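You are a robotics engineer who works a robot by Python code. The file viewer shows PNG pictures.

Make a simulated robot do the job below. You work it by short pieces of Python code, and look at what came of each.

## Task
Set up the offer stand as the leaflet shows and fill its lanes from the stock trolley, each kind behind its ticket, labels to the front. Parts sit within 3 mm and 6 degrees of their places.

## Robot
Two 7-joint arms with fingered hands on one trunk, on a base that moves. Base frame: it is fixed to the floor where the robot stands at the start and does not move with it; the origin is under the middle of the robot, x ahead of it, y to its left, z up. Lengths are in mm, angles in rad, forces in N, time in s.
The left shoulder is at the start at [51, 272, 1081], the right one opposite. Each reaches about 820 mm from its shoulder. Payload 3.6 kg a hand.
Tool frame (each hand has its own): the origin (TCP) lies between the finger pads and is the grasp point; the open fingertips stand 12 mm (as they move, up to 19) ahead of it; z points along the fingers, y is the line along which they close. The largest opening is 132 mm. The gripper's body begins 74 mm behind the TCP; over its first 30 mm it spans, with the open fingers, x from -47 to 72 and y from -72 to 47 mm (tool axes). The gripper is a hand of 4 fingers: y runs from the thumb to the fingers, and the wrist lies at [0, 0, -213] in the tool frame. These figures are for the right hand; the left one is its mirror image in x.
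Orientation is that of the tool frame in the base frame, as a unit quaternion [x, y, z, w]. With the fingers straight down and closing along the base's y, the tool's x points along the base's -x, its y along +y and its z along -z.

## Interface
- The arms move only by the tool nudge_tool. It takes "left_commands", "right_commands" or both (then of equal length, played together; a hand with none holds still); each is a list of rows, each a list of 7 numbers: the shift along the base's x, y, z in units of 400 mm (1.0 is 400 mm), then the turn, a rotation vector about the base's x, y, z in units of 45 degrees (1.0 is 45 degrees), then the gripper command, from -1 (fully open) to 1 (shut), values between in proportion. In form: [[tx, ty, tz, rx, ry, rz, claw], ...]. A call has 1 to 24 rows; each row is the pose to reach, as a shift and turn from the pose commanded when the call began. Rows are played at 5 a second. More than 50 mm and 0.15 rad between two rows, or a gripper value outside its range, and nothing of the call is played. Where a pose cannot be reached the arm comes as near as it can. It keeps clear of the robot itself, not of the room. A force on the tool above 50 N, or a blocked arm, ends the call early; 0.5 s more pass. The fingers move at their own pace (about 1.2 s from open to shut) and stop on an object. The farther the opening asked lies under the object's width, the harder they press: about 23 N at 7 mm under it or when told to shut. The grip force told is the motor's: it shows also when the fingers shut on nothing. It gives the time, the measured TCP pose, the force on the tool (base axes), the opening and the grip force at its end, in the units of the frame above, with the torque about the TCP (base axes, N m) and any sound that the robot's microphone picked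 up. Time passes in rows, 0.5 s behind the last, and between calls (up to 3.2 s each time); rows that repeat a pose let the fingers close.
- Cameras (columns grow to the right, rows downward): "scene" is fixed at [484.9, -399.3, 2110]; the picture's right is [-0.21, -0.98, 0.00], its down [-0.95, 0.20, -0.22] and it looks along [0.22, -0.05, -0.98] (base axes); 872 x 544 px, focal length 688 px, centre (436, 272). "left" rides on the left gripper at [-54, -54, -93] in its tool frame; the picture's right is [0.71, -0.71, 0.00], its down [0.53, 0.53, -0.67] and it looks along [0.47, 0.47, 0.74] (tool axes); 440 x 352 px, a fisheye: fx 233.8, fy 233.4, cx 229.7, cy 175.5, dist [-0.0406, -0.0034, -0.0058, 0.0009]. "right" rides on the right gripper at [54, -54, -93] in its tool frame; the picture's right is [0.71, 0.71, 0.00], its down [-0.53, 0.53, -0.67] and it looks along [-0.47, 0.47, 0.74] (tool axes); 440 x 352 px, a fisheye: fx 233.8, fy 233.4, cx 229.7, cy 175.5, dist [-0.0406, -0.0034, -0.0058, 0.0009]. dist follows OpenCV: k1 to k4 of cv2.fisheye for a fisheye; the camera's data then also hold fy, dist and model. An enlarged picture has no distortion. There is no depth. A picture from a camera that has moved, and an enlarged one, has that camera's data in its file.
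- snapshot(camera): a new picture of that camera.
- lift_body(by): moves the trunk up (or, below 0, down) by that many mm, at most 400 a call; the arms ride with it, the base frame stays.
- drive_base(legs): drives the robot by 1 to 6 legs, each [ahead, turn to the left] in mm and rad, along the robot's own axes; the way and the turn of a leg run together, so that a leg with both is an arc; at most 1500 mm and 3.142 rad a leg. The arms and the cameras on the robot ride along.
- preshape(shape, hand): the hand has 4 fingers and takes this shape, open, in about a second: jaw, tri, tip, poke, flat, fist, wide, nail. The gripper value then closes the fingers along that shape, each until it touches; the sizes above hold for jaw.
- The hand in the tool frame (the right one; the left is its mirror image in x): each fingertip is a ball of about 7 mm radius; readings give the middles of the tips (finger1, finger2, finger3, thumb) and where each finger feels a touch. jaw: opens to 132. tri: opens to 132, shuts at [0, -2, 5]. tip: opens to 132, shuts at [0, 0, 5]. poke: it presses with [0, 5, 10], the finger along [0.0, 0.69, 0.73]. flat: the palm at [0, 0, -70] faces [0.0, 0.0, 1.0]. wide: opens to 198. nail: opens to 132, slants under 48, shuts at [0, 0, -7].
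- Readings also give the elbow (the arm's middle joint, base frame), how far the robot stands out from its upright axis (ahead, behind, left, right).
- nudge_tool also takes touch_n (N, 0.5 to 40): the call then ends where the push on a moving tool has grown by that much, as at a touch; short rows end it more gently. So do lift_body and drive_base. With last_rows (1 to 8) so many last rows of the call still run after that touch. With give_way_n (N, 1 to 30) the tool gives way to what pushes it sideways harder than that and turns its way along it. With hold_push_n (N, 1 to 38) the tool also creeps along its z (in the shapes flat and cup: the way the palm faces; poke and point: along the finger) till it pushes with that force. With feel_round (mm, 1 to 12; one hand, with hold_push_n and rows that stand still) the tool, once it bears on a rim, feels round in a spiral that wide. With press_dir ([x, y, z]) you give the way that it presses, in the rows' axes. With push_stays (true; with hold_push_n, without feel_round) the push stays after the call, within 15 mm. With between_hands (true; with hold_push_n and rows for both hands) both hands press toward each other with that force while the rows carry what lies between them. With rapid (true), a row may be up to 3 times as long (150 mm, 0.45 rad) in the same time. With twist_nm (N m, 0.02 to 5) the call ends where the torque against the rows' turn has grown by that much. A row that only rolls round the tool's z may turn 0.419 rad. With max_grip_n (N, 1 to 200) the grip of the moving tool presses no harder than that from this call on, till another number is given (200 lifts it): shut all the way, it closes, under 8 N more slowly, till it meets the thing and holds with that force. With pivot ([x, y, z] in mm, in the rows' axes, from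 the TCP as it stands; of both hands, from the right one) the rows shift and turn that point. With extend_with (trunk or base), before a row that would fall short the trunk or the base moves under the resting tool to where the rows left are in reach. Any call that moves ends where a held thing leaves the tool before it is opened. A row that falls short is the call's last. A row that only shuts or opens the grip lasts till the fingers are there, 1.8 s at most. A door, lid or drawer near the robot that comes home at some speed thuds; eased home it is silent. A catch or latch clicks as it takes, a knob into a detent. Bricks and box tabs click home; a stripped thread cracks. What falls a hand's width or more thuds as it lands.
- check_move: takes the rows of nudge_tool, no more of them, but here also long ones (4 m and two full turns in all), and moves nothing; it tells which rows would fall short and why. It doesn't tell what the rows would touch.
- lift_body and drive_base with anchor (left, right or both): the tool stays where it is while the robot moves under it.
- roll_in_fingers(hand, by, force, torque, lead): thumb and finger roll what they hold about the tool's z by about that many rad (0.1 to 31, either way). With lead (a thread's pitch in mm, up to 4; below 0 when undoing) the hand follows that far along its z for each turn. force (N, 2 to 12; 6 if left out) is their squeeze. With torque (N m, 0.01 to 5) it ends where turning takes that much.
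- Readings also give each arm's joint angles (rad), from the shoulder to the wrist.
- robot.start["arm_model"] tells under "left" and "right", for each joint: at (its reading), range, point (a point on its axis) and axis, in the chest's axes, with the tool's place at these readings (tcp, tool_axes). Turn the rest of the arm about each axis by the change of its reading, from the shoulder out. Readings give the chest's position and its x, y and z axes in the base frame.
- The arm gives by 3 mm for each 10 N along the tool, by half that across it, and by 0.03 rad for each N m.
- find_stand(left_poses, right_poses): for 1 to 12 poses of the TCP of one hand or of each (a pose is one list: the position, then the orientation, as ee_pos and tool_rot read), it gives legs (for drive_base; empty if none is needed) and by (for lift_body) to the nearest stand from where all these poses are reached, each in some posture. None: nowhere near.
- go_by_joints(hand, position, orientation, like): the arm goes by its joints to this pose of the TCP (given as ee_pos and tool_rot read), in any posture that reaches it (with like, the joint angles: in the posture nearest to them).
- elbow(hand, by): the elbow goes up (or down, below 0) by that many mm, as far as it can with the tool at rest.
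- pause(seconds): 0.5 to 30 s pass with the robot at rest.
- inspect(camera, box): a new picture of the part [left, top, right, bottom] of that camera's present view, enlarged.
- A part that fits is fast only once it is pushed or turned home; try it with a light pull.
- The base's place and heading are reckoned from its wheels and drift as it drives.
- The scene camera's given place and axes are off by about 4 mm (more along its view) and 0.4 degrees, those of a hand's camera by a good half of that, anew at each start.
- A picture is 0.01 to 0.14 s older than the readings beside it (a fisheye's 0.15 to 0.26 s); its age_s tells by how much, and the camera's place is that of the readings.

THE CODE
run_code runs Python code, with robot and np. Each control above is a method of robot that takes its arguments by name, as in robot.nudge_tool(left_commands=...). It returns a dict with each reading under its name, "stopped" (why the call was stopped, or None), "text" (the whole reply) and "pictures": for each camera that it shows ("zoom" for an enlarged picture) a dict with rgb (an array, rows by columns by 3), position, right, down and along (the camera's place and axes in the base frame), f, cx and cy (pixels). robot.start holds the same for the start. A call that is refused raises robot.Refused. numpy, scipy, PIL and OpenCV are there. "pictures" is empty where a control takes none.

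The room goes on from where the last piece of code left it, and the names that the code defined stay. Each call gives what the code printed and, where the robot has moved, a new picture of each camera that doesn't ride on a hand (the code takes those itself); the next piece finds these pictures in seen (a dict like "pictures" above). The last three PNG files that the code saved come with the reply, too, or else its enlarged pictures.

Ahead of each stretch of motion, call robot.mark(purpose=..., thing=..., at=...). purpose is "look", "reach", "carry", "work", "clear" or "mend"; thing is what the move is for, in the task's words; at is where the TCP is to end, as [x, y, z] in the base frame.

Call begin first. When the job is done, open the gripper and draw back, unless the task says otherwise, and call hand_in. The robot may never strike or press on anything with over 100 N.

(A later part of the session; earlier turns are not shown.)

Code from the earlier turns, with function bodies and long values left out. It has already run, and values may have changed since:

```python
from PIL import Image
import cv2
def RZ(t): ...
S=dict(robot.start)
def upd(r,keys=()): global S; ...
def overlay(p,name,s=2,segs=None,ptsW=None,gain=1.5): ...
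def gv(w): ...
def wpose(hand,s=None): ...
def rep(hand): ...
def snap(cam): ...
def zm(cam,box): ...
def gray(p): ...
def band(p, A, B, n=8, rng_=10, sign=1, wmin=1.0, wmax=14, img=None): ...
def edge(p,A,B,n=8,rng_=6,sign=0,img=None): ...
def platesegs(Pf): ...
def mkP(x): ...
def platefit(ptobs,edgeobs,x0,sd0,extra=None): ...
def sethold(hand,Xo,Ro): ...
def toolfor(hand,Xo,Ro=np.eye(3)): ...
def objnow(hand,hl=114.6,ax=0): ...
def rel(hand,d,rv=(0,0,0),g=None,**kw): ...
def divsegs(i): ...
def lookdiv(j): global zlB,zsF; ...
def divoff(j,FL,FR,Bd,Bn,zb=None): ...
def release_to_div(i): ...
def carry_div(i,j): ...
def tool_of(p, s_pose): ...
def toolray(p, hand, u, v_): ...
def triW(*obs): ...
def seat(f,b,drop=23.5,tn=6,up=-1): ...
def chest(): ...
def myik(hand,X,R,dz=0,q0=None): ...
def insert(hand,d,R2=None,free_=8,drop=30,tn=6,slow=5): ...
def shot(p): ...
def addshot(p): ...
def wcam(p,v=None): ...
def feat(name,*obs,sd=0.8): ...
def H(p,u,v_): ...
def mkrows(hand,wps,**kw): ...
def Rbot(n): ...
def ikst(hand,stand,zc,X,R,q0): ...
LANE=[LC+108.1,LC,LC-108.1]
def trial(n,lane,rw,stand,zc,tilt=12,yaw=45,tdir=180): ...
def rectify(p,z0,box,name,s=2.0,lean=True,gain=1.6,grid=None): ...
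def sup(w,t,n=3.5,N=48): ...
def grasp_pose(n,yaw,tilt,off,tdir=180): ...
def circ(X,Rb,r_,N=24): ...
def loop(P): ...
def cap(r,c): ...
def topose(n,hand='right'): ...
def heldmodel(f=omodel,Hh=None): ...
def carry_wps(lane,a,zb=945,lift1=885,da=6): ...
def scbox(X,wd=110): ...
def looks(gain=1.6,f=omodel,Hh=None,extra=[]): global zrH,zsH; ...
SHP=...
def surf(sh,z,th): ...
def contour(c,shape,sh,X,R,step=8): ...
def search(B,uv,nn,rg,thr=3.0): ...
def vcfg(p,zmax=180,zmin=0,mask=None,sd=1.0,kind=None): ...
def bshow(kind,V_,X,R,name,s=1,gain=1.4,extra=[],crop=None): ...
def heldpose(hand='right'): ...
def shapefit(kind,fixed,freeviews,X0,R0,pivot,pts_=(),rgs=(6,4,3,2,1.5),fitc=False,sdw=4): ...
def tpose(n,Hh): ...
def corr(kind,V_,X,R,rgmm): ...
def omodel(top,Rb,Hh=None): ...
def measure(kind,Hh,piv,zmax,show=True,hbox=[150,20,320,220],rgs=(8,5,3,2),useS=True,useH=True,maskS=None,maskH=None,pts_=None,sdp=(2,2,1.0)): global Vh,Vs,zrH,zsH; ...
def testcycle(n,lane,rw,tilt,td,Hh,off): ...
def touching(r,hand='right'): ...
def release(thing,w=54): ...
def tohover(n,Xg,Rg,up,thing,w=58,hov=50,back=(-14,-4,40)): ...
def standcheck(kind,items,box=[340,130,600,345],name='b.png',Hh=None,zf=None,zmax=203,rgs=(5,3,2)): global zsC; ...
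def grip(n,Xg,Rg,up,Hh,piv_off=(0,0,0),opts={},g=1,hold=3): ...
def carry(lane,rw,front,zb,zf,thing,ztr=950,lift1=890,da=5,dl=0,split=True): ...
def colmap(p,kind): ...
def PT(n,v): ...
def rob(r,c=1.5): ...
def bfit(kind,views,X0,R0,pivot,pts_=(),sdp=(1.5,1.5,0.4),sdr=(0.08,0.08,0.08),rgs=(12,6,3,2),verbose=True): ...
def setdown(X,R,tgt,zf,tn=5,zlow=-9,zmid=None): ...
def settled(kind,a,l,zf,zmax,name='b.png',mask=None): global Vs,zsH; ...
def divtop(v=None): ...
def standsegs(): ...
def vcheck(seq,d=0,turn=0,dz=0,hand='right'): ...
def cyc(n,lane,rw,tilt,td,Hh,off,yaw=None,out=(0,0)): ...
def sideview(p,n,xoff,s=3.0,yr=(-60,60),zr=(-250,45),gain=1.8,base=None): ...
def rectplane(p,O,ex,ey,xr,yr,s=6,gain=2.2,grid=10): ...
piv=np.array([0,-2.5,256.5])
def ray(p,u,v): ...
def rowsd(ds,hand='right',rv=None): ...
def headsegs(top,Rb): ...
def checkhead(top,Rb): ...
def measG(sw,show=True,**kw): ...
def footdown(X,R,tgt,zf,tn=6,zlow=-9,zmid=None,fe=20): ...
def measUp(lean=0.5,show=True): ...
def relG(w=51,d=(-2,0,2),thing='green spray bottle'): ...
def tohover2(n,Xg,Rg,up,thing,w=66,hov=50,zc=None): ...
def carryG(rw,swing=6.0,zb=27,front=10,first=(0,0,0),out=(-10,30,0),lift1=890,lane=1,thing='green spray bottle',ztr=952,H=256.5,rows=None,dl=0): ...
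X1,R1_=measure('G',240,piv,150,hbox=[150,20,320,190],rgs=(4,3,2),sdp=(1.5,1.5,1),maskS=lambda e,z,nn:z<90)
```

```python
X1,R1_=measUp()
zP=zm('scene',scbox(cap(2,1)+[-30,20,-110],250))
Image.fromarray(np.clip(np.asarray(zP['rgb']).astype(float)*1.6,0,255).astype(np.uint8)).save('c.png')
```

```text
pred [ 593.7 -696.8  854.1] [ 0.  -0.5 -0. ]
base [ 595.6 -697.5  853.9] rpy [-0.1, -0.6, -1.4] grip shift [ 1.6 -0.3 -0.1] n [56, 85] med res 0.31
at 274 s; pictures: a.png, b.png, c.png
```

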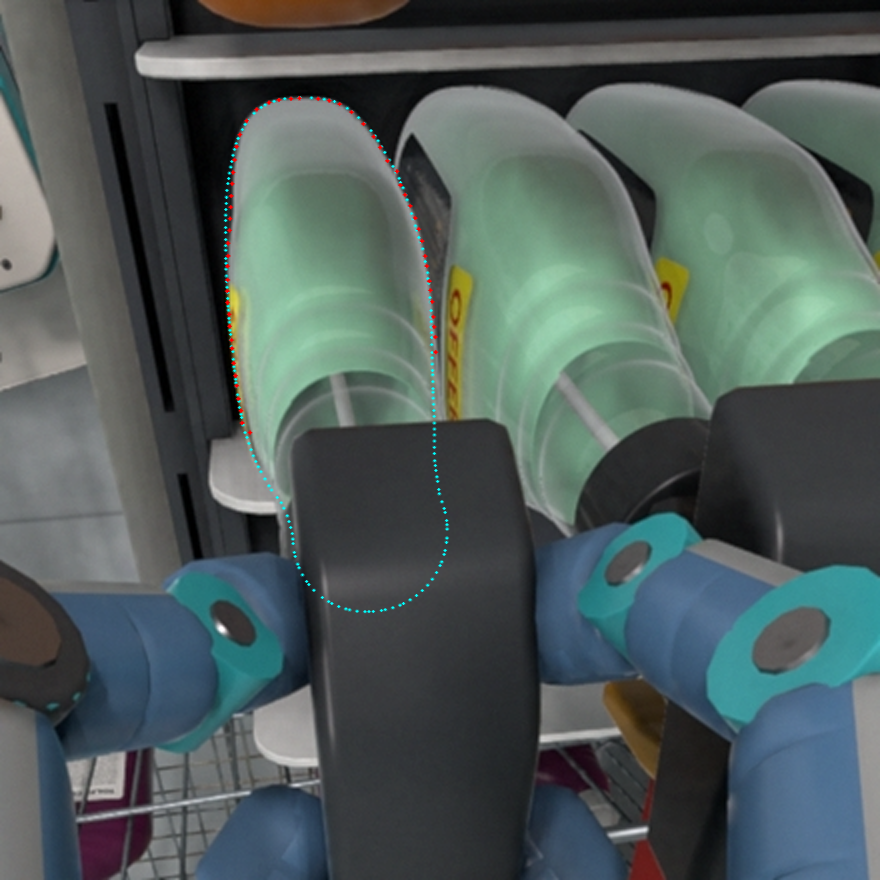

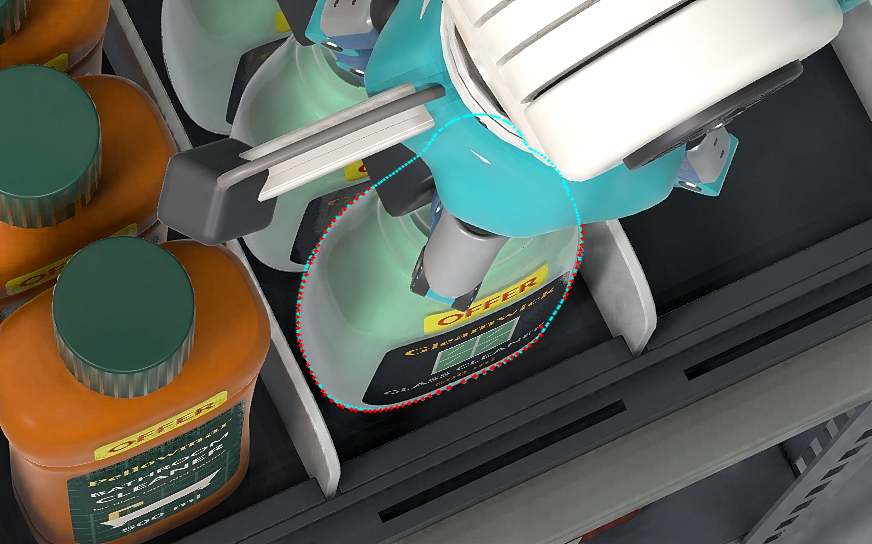

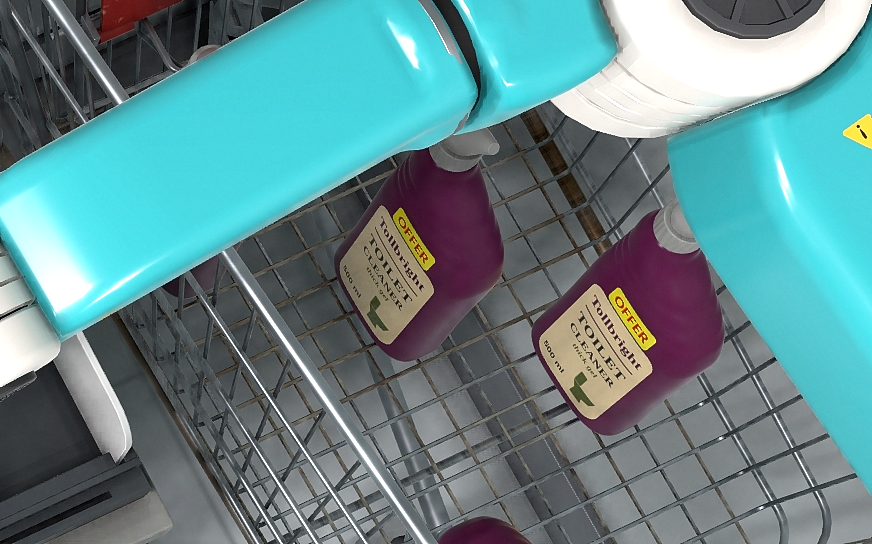

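```python
zl=zm('scene',[262,140,342,210]); Image.fromarray(np.clip(np.asarray(zl['rgb']).astype(float)*1.5,0,255).astype(np.uint8)).save('a.png')
zl2=zm('scene',[130,100,330,265]); Image.fromarray(np.clip(np.asarray(zl2['rgb']).astype(float)*1.2,0,255).astype(np.uint8)).resize((1320,1088),Image.BICUBIC).save('b.png')
```

```text
at 274 s; pictures: a.png, b.png
```

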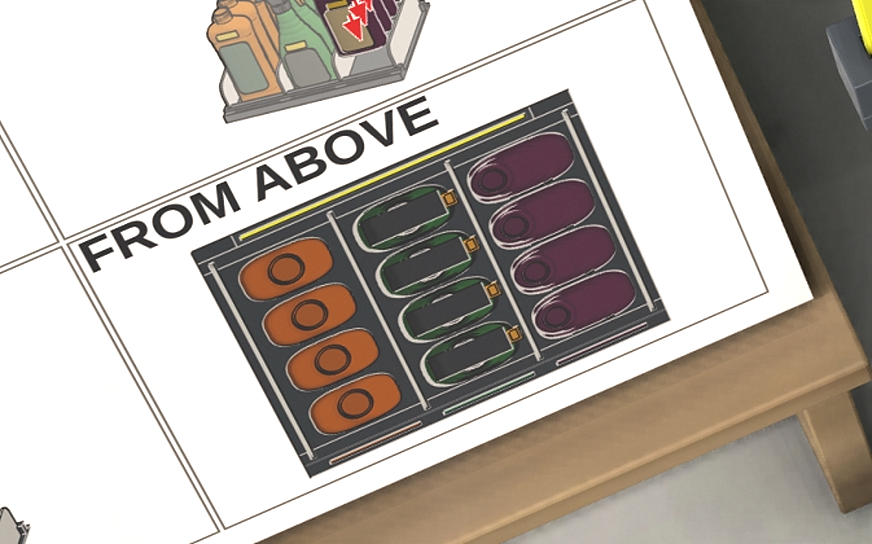

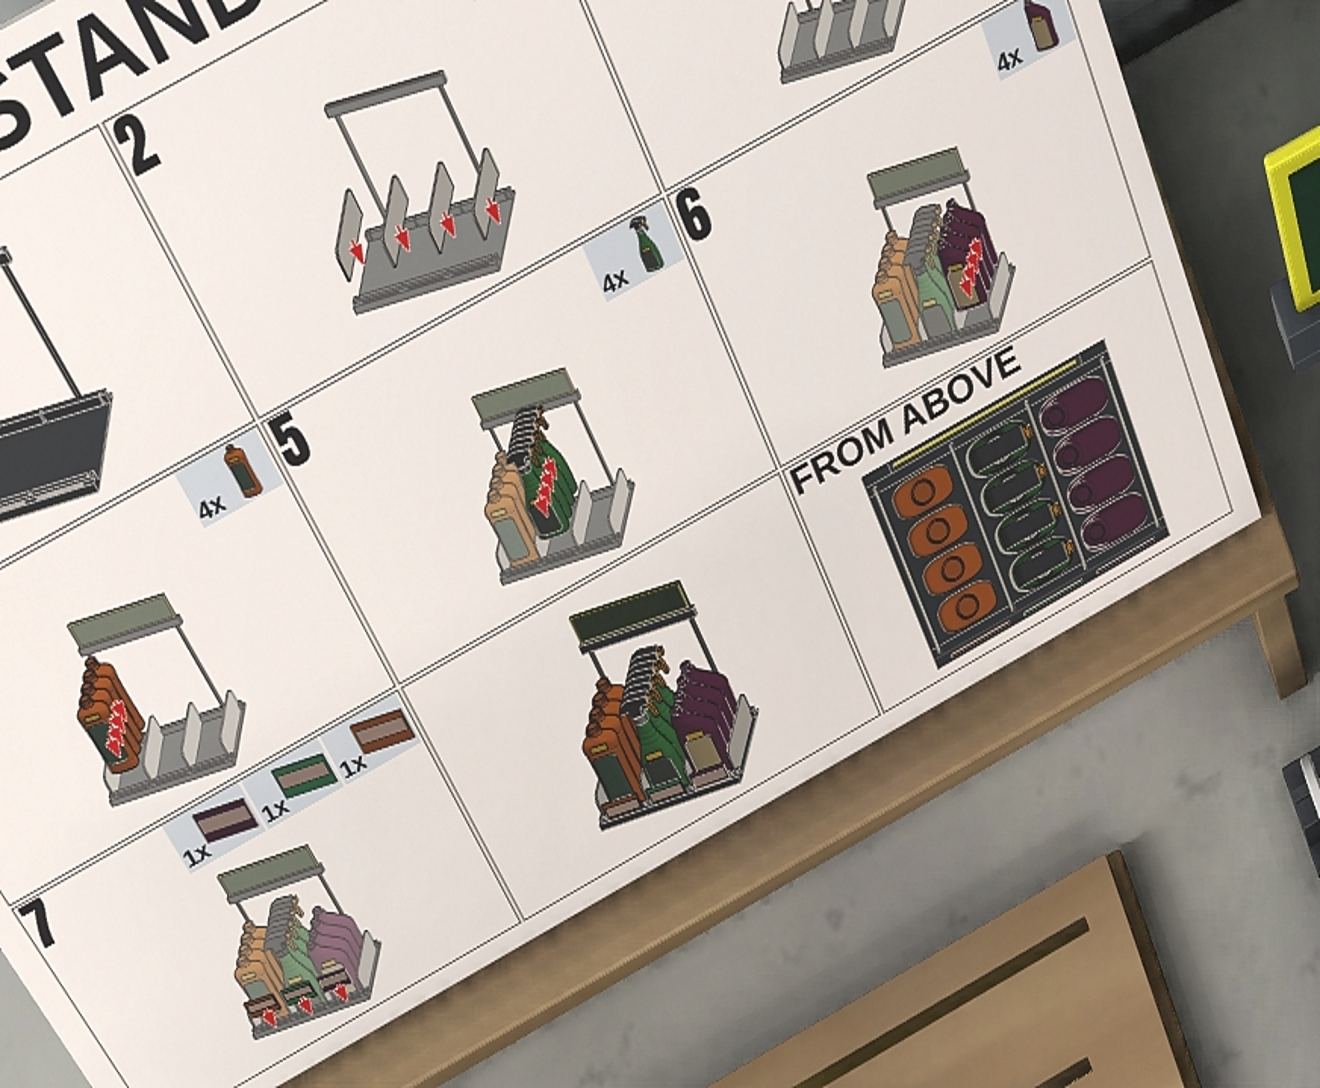

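```python
src=np.float32([[191,252],[570,89],[669,319],[309,477]])
Wd,Ht=1200,900
dst=np.float32([[60,60],[Wd-60,60],[Wd-60,Ht-60],[60,Ht-60]])
Hm=cv2.getPerspectiveTransform(src,dst)
acc=[]
for i in range(6):
    z_=zm('scene',[262,140,342,210]); acc.append(np.asarray(z_['rgb']).astype(float))
imz=np.clip(np.mean(acc,0)*1.9,0,255).astype(np.uint8)
rz=cv2.warpPerspective(imz,Hm,(Wd,Ht),flags=cv2.INTER_CUBIC); Image.fromarray(rz).save('a.png')
```

```text
at 274 s; pictures: a.png
```

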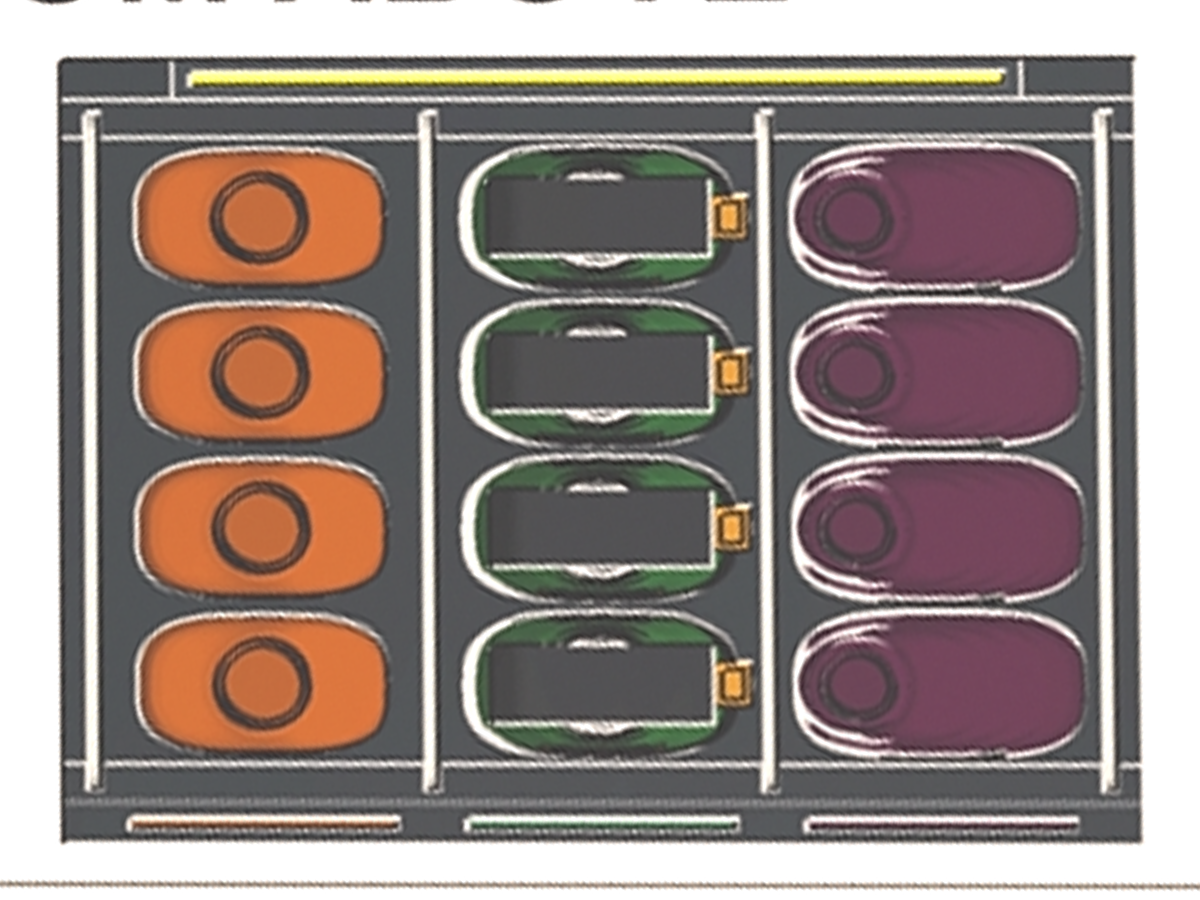

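```python
zw=zm('right',[150,0,400,170])
print(zw['rgb'].shape, wcam(zw)['position'])
im=None
Vw=vcfg(zw)
sg=standsegs()
ims=bshow('G',Vw,np.array([595.6,-697.5,854]),RZ(0),None,3,extra=sg)
c=wcam(zw)
for a_ in (646,696,751.5):
    z,th,uv,nn=contour(c,zw['rgb'].shape,SHP['G'],np.array([a_,-697.3,854]),RZ(0),step=3)
    for q in uv: cv2.circle(ims,tuple(np.round(((q+.5)*3-.5)*16).astype(int).tolist()),14,(255,0,255),-1,cv2.LINE_AA,4)
Image.fromarray(ims).save('a.png')
```

```text
(440, 440, 3) [ 581.  -621.4 1208.5]
at 274 s; pictures: a.png
```

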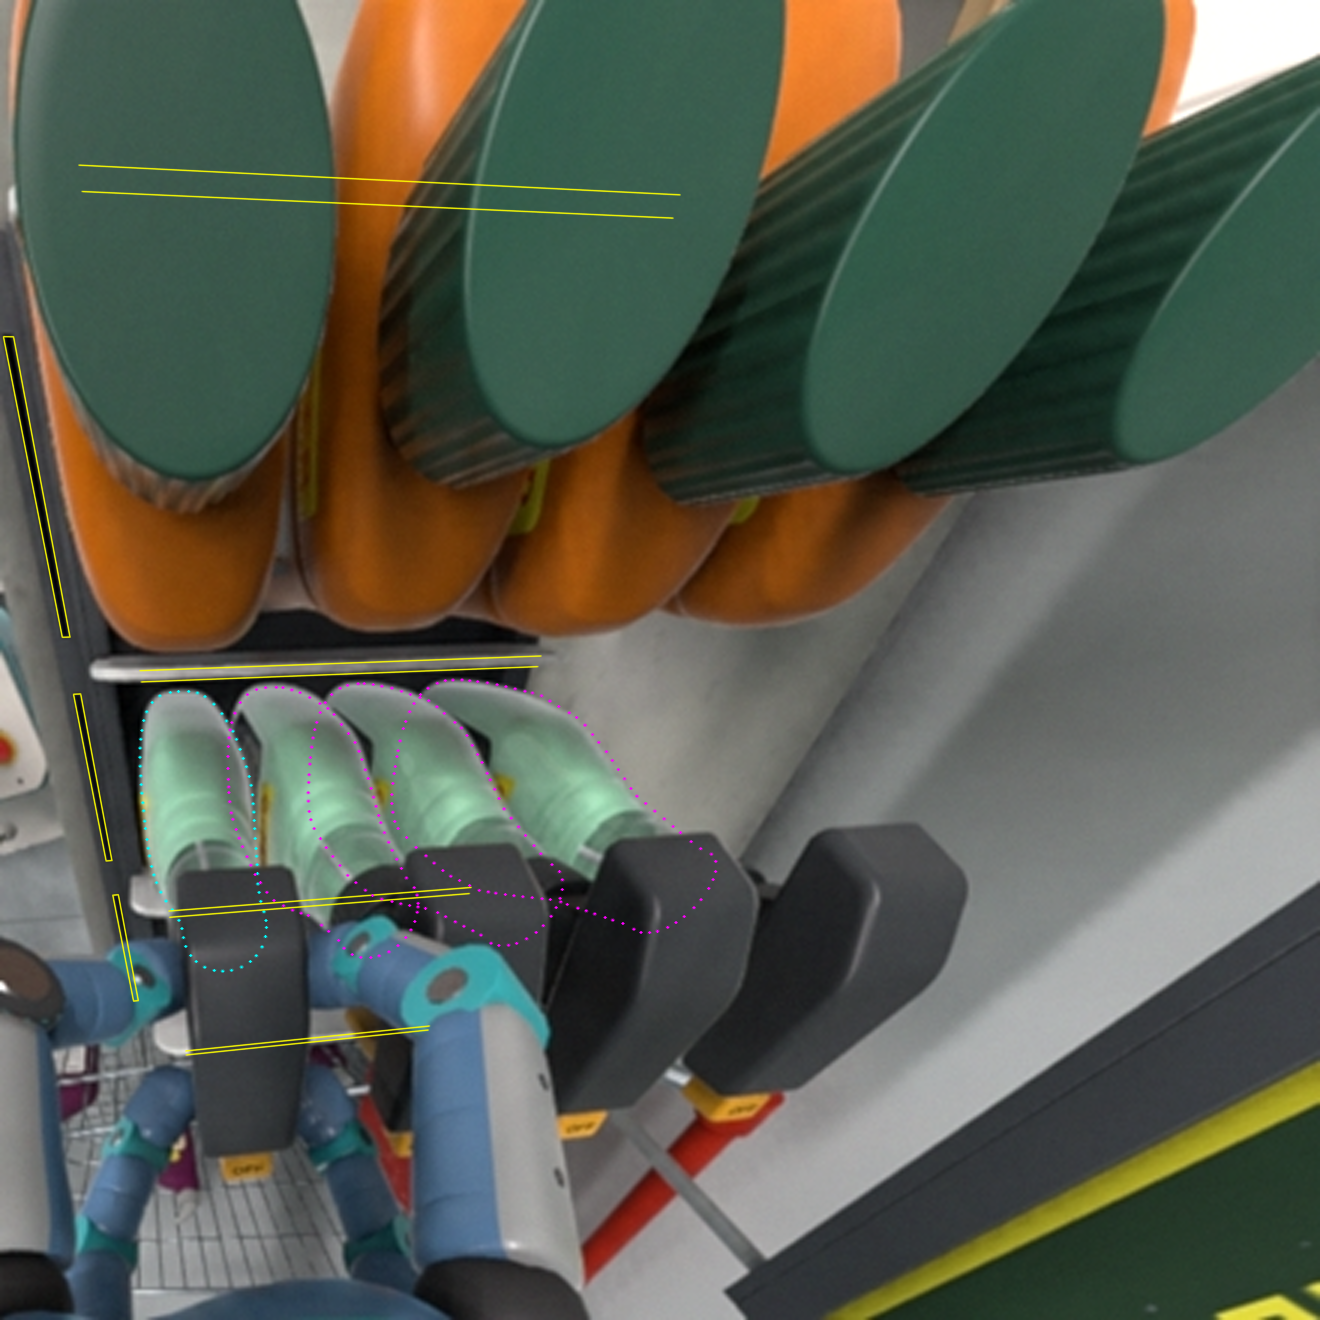

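```python
zo=zm('scene',scbox([668,-589,1093],190))
Image.fromarray(np.clip(np.asarray(zo['rgb']).astype(float)*1.6,0,255).astype(np.uint8)).save('b.png')
def circs(cs,z,r_):
    th=np.linspace(0,2*np.pi,37); sg=[]
    for (a_,l_) in cs:
        C=np.stack([a_+r_*np.cos(th),l_+r_*np.sin(th),np.full(37,z)],1); sg+=[(C[i],C[i+1]) for i in range(36)]
    return sg
cs=[(750,-589.4),(696,-590.2),(643,-587.4),(590,-590)]
overlay(zw,'a.png',3,circs(cs,1095,18.5)); overlay(zo,'b.png',2,circs(cs,1095,18.5))
```

```text
at 274 s; pictures: a.png, b.png
```

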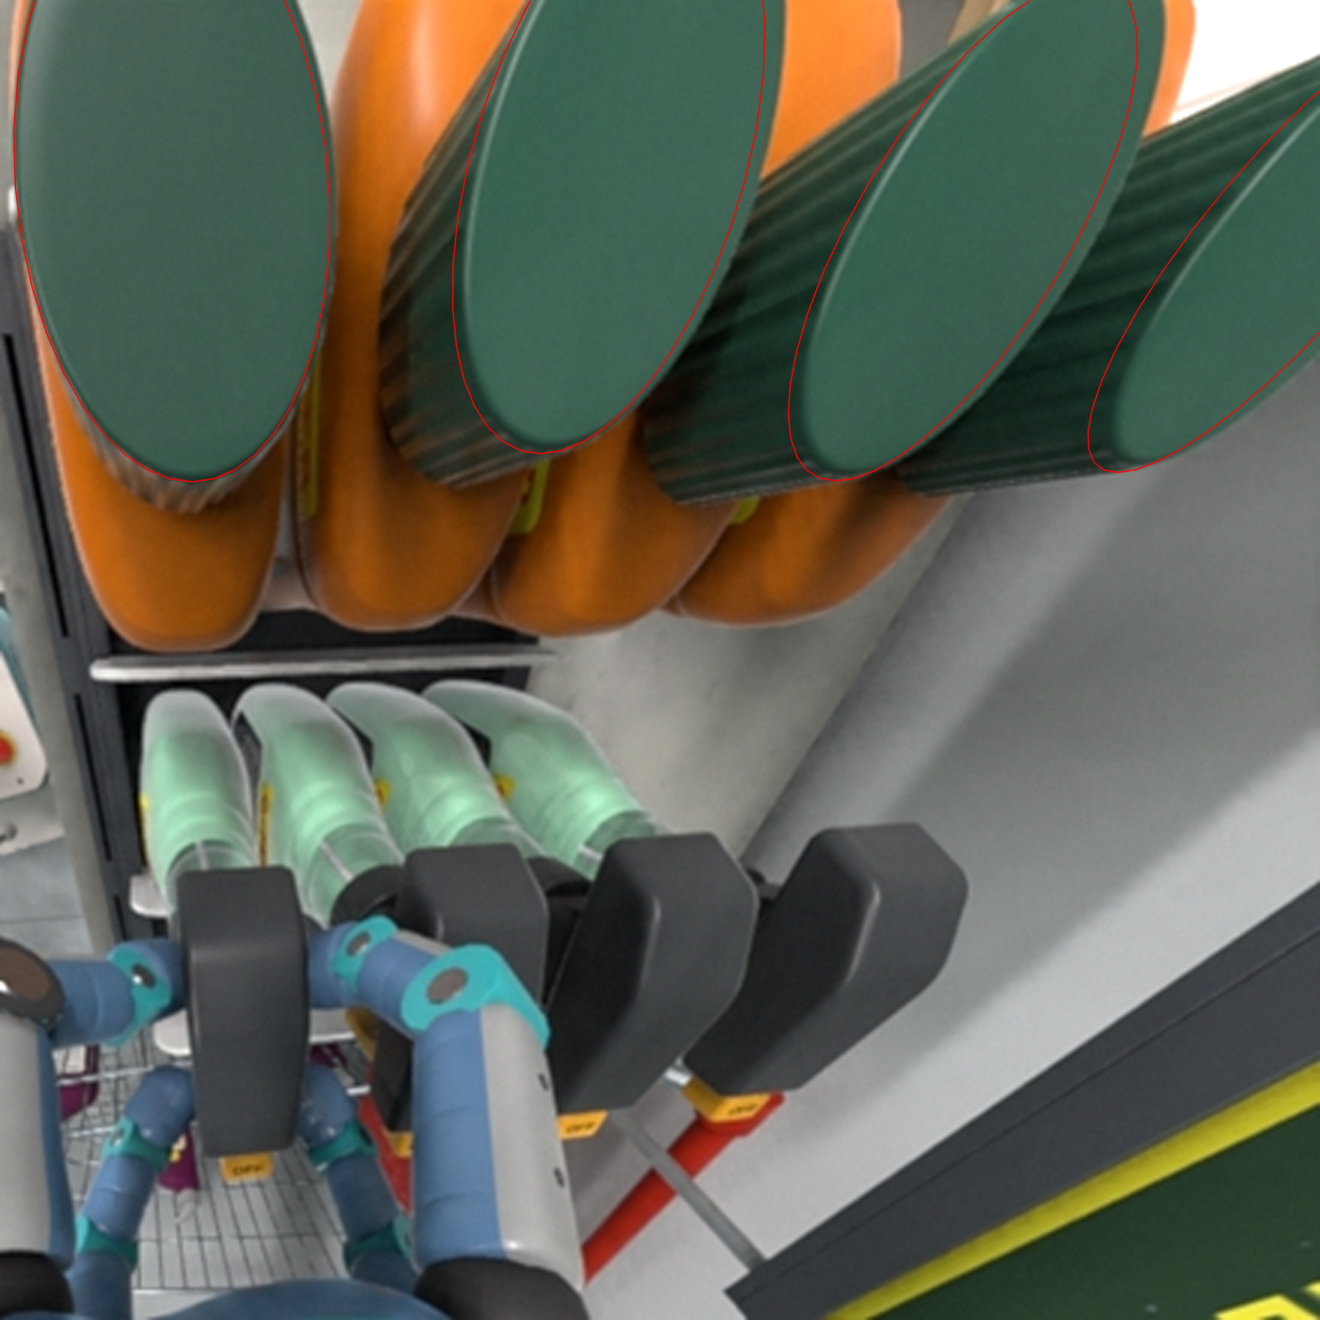

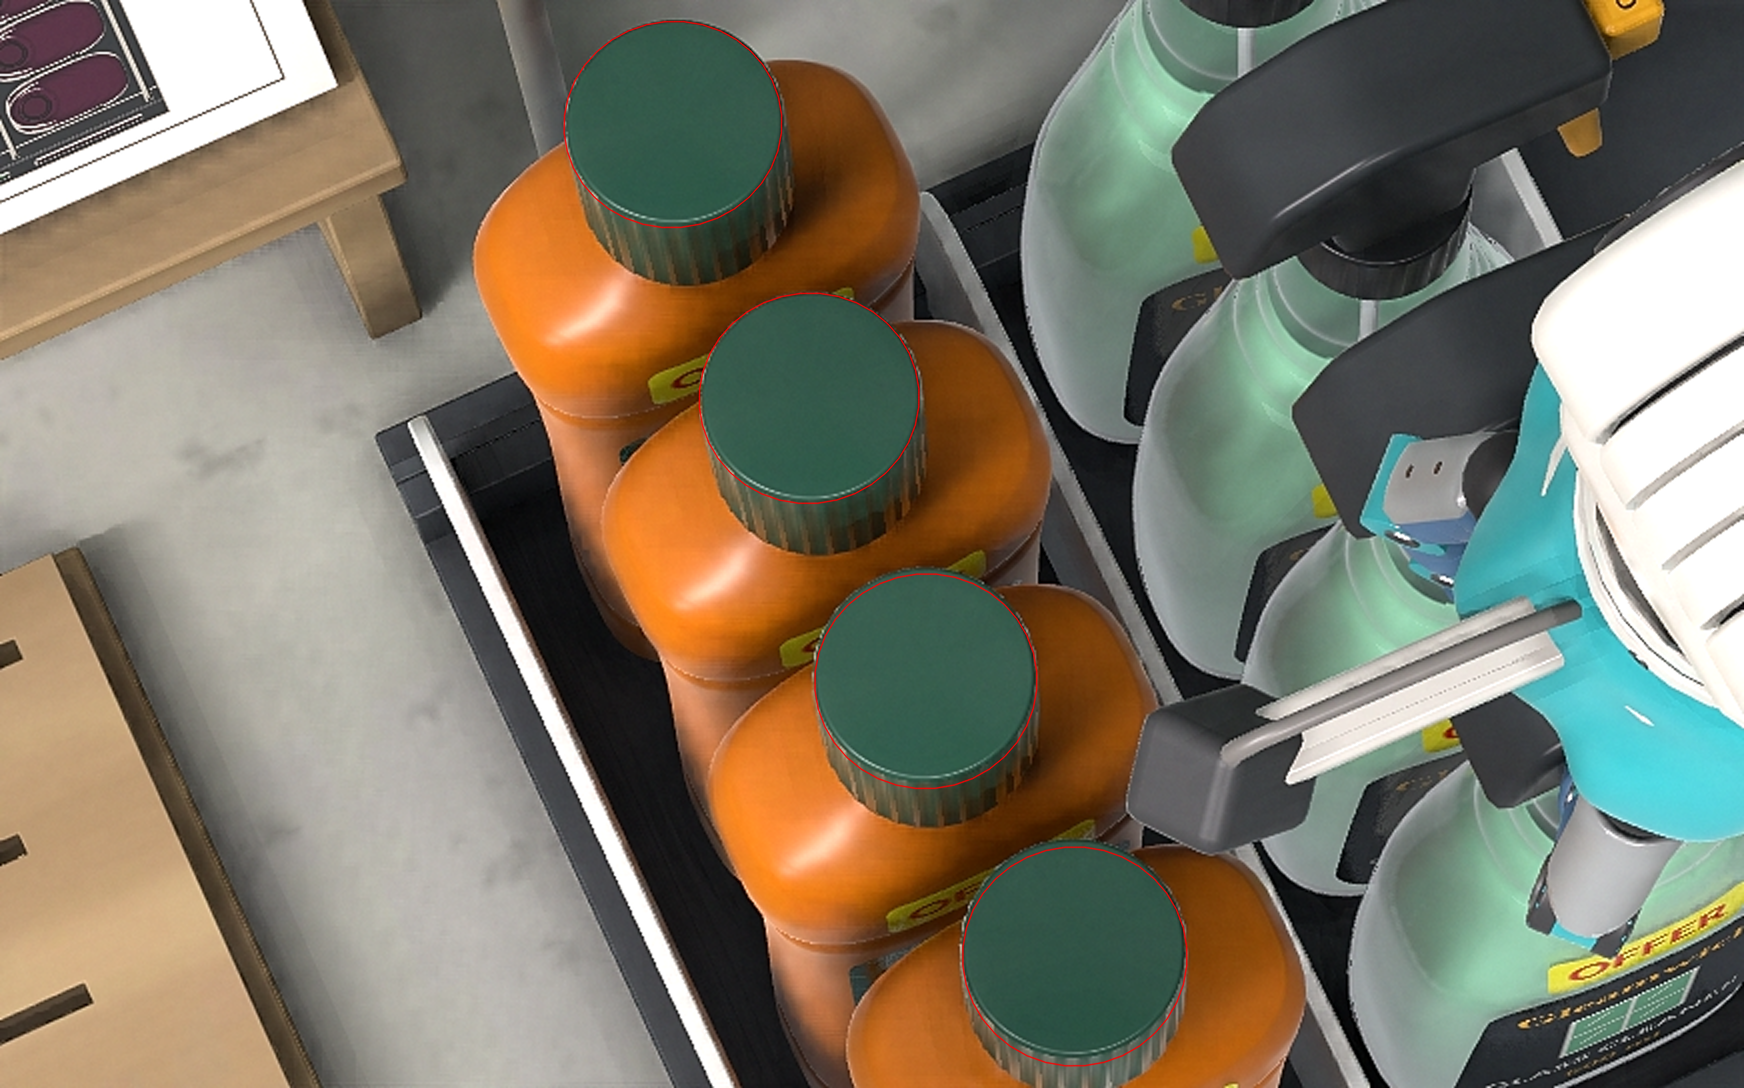

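```python
ds=[[-1.5,0,0],[-3.5,0,0.5],[-5,0,1.5],[-5.5,0,3.5],[-6,0,5.2],[-6,0,5.2]]
rv=[[0,1.5,0],[0,3.3,0],[0,5,0],[0,5.3,0],[0,5.3,0],[0,5.3,0]]
r=upd(robot.nudge_tool(right_commands=rowsd(ds,rv=rv))); rep('right')
```

```text
right W [ 586.1 -700.9 1119.6] yaw -136.34 zaxis [  62.  -23. -998.] F [ 0.   0.1 -5.2] M [-54. -48. -10.] w 39.6 gf 23.4 t 275.7
   right_touch: [[21.6, -2.1, 6.6], [-3.2, 22.5, 6.2], [-22.4, 3.0, 9.2], [2.4, -21.6, 3.6]]
at 276 s; pictures: scene
```

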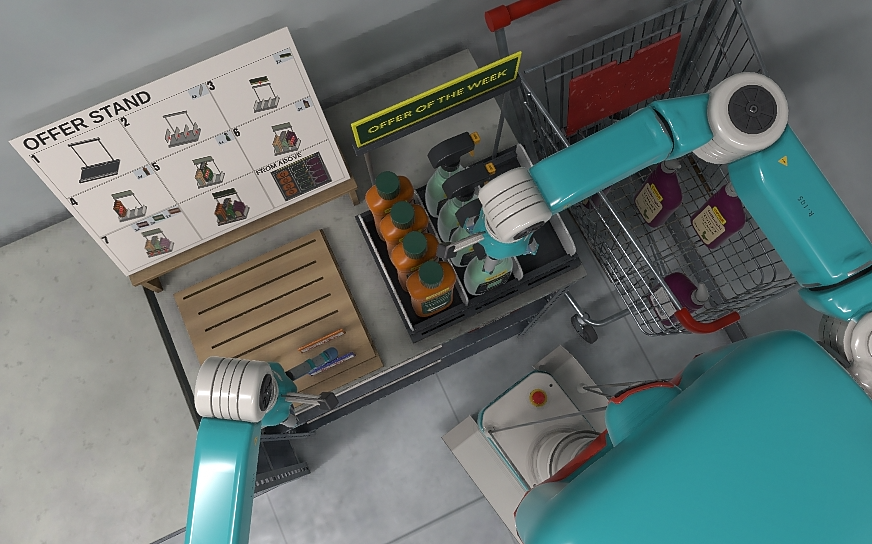

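```python
X1,R1_=measUp(0)
```

```text
pred [ 586.4 -698.5  858.1] [0. 0. 0.]
base [ 585.3 -698.   858.3] rpy [0.1, 0.4, -1.2] grip shift [0.8 0.1 0.2] n [61, 76] med res 0.35
at 276 s; pictures: a.png, b.png
```

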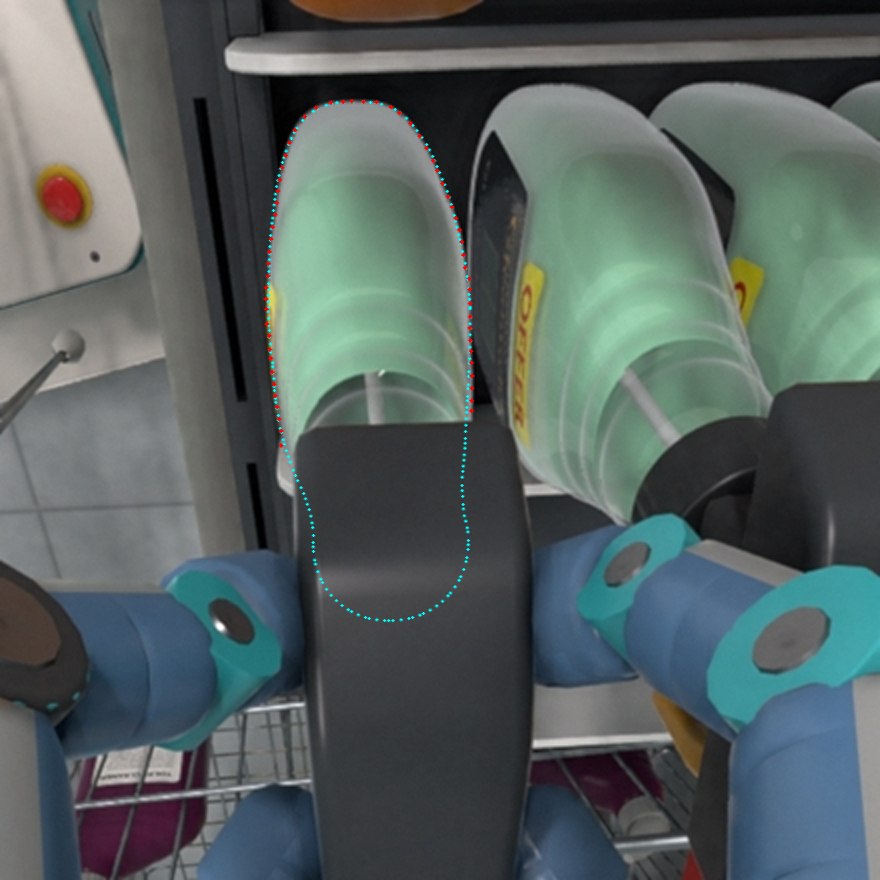

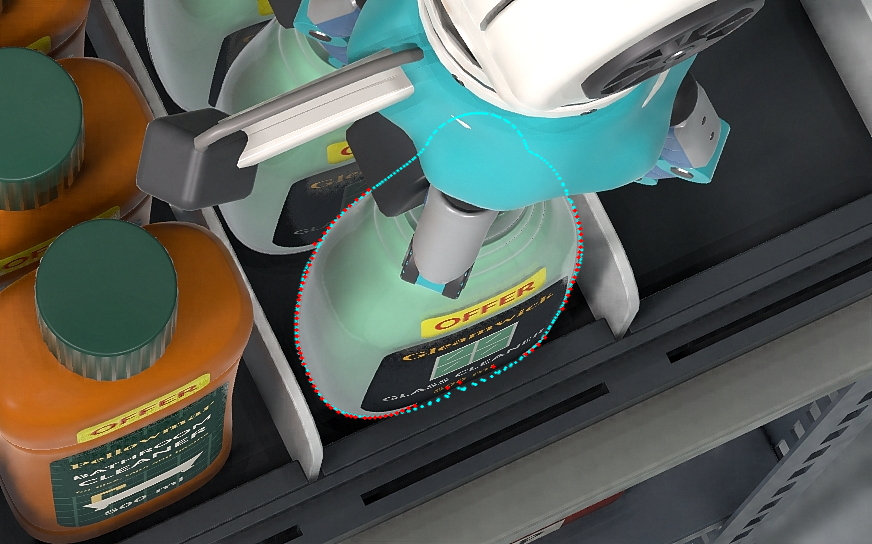

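```python
r=upd(robot.nudge_tool(right_commands=rowsd([[2.5,0.3,0],[4.2,0.5,0],[4.2,0.5,0],[4.2,0.5,-2],[4.2,0.5,-4],[4.2,0.5,-6],[4.2,0.5,-8]]),touch_n=5)); rep('right')
```

```text
STOPPED: stopped in row 7 (right hand): the force on the tool changed by as much as was asked; the commanded pose now lies on the row's line, as far along as the tool got
right W [ 589.7 -699.  1116.8] yaw -136.23 zaxis [  60.  -23. -998.] F [ 0.1 -0.  -2.8] M [-37. -63.  10.] w 39.5 gf 23.5 t 277.5
   right_touch: [[21.4, -2.4, 6.1], [-2.8, 21.8, 5.8], [-21.4, 3.8, 8.4], [2.3, -20.7, 4.3]]
at 278 s; pictures: scene
```

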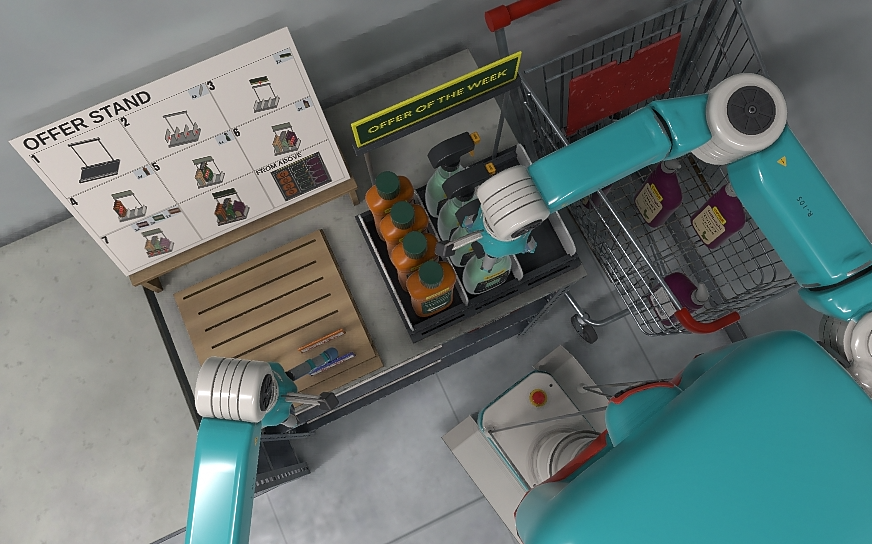

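```python
X1,R1_=measUp(0)
```

```text
pred [ 590.  -696.6  855.3] [0. 0. 0.]
base [ 588.3 -697.2  855.8] rpy [-0.1, 0.4, -0.9] grip shift [ 0.2 -0.3  0.5] n [61, 93] med res 0.45
at 278 s; pictures: a.png, b.png
```

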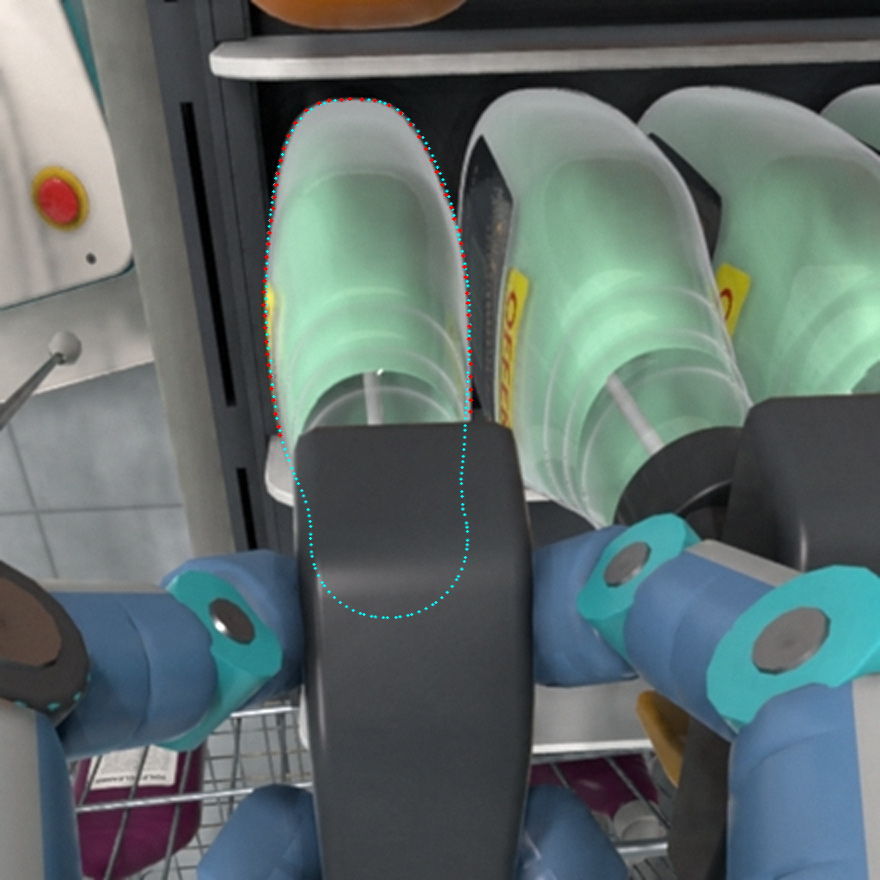

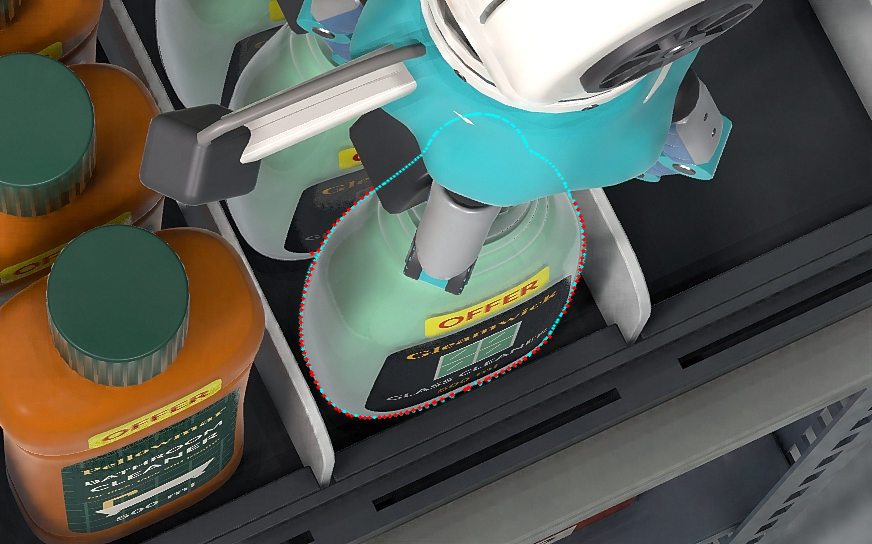

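```python
p,R=wpose('right')
zh=zm('scene',scbox(p+[0,0,90],150)); zf_=zm('right',[70,60,370,330])
def toolcirc(z,r_,n=36):
    th=np.linspace(0,2*np.pi,n+1); C=p+np.stack([r_*np.cos(th),r_*np.sin(th),np.full(n+1,z)],1)@R.T; return [(C[i],C[i+1]) for i in range(n)]
ft=np.array(S['right_fingertips']); print(ft)
pts=[]
for d in ([1,0],[0,1],[-1,0],[0,-1]):
    for r_,z in ((24,4),(38,-9),(58,-27),(45,-90)): pts.append(p+R@np.array([d[0]*r_,d[1]*r_,z]))
overlay(zh,'a.png',2,toolcirc(-95,44)+toolcirc(-150,44),ptsW=np.array(pts),gain=1.2)
overlay(zf_,'b.png',3,[],ptsW=np.array(pts),gain=1.3)
```

```text
[[ 23.9   0.8   4.6]
 [ -0.5  24.    4.3]
 [-24.2  -0.2   4.1]
 [ -0.3 -24.3   4.4]]
at 278 s; pictures: a.png, b.png
```

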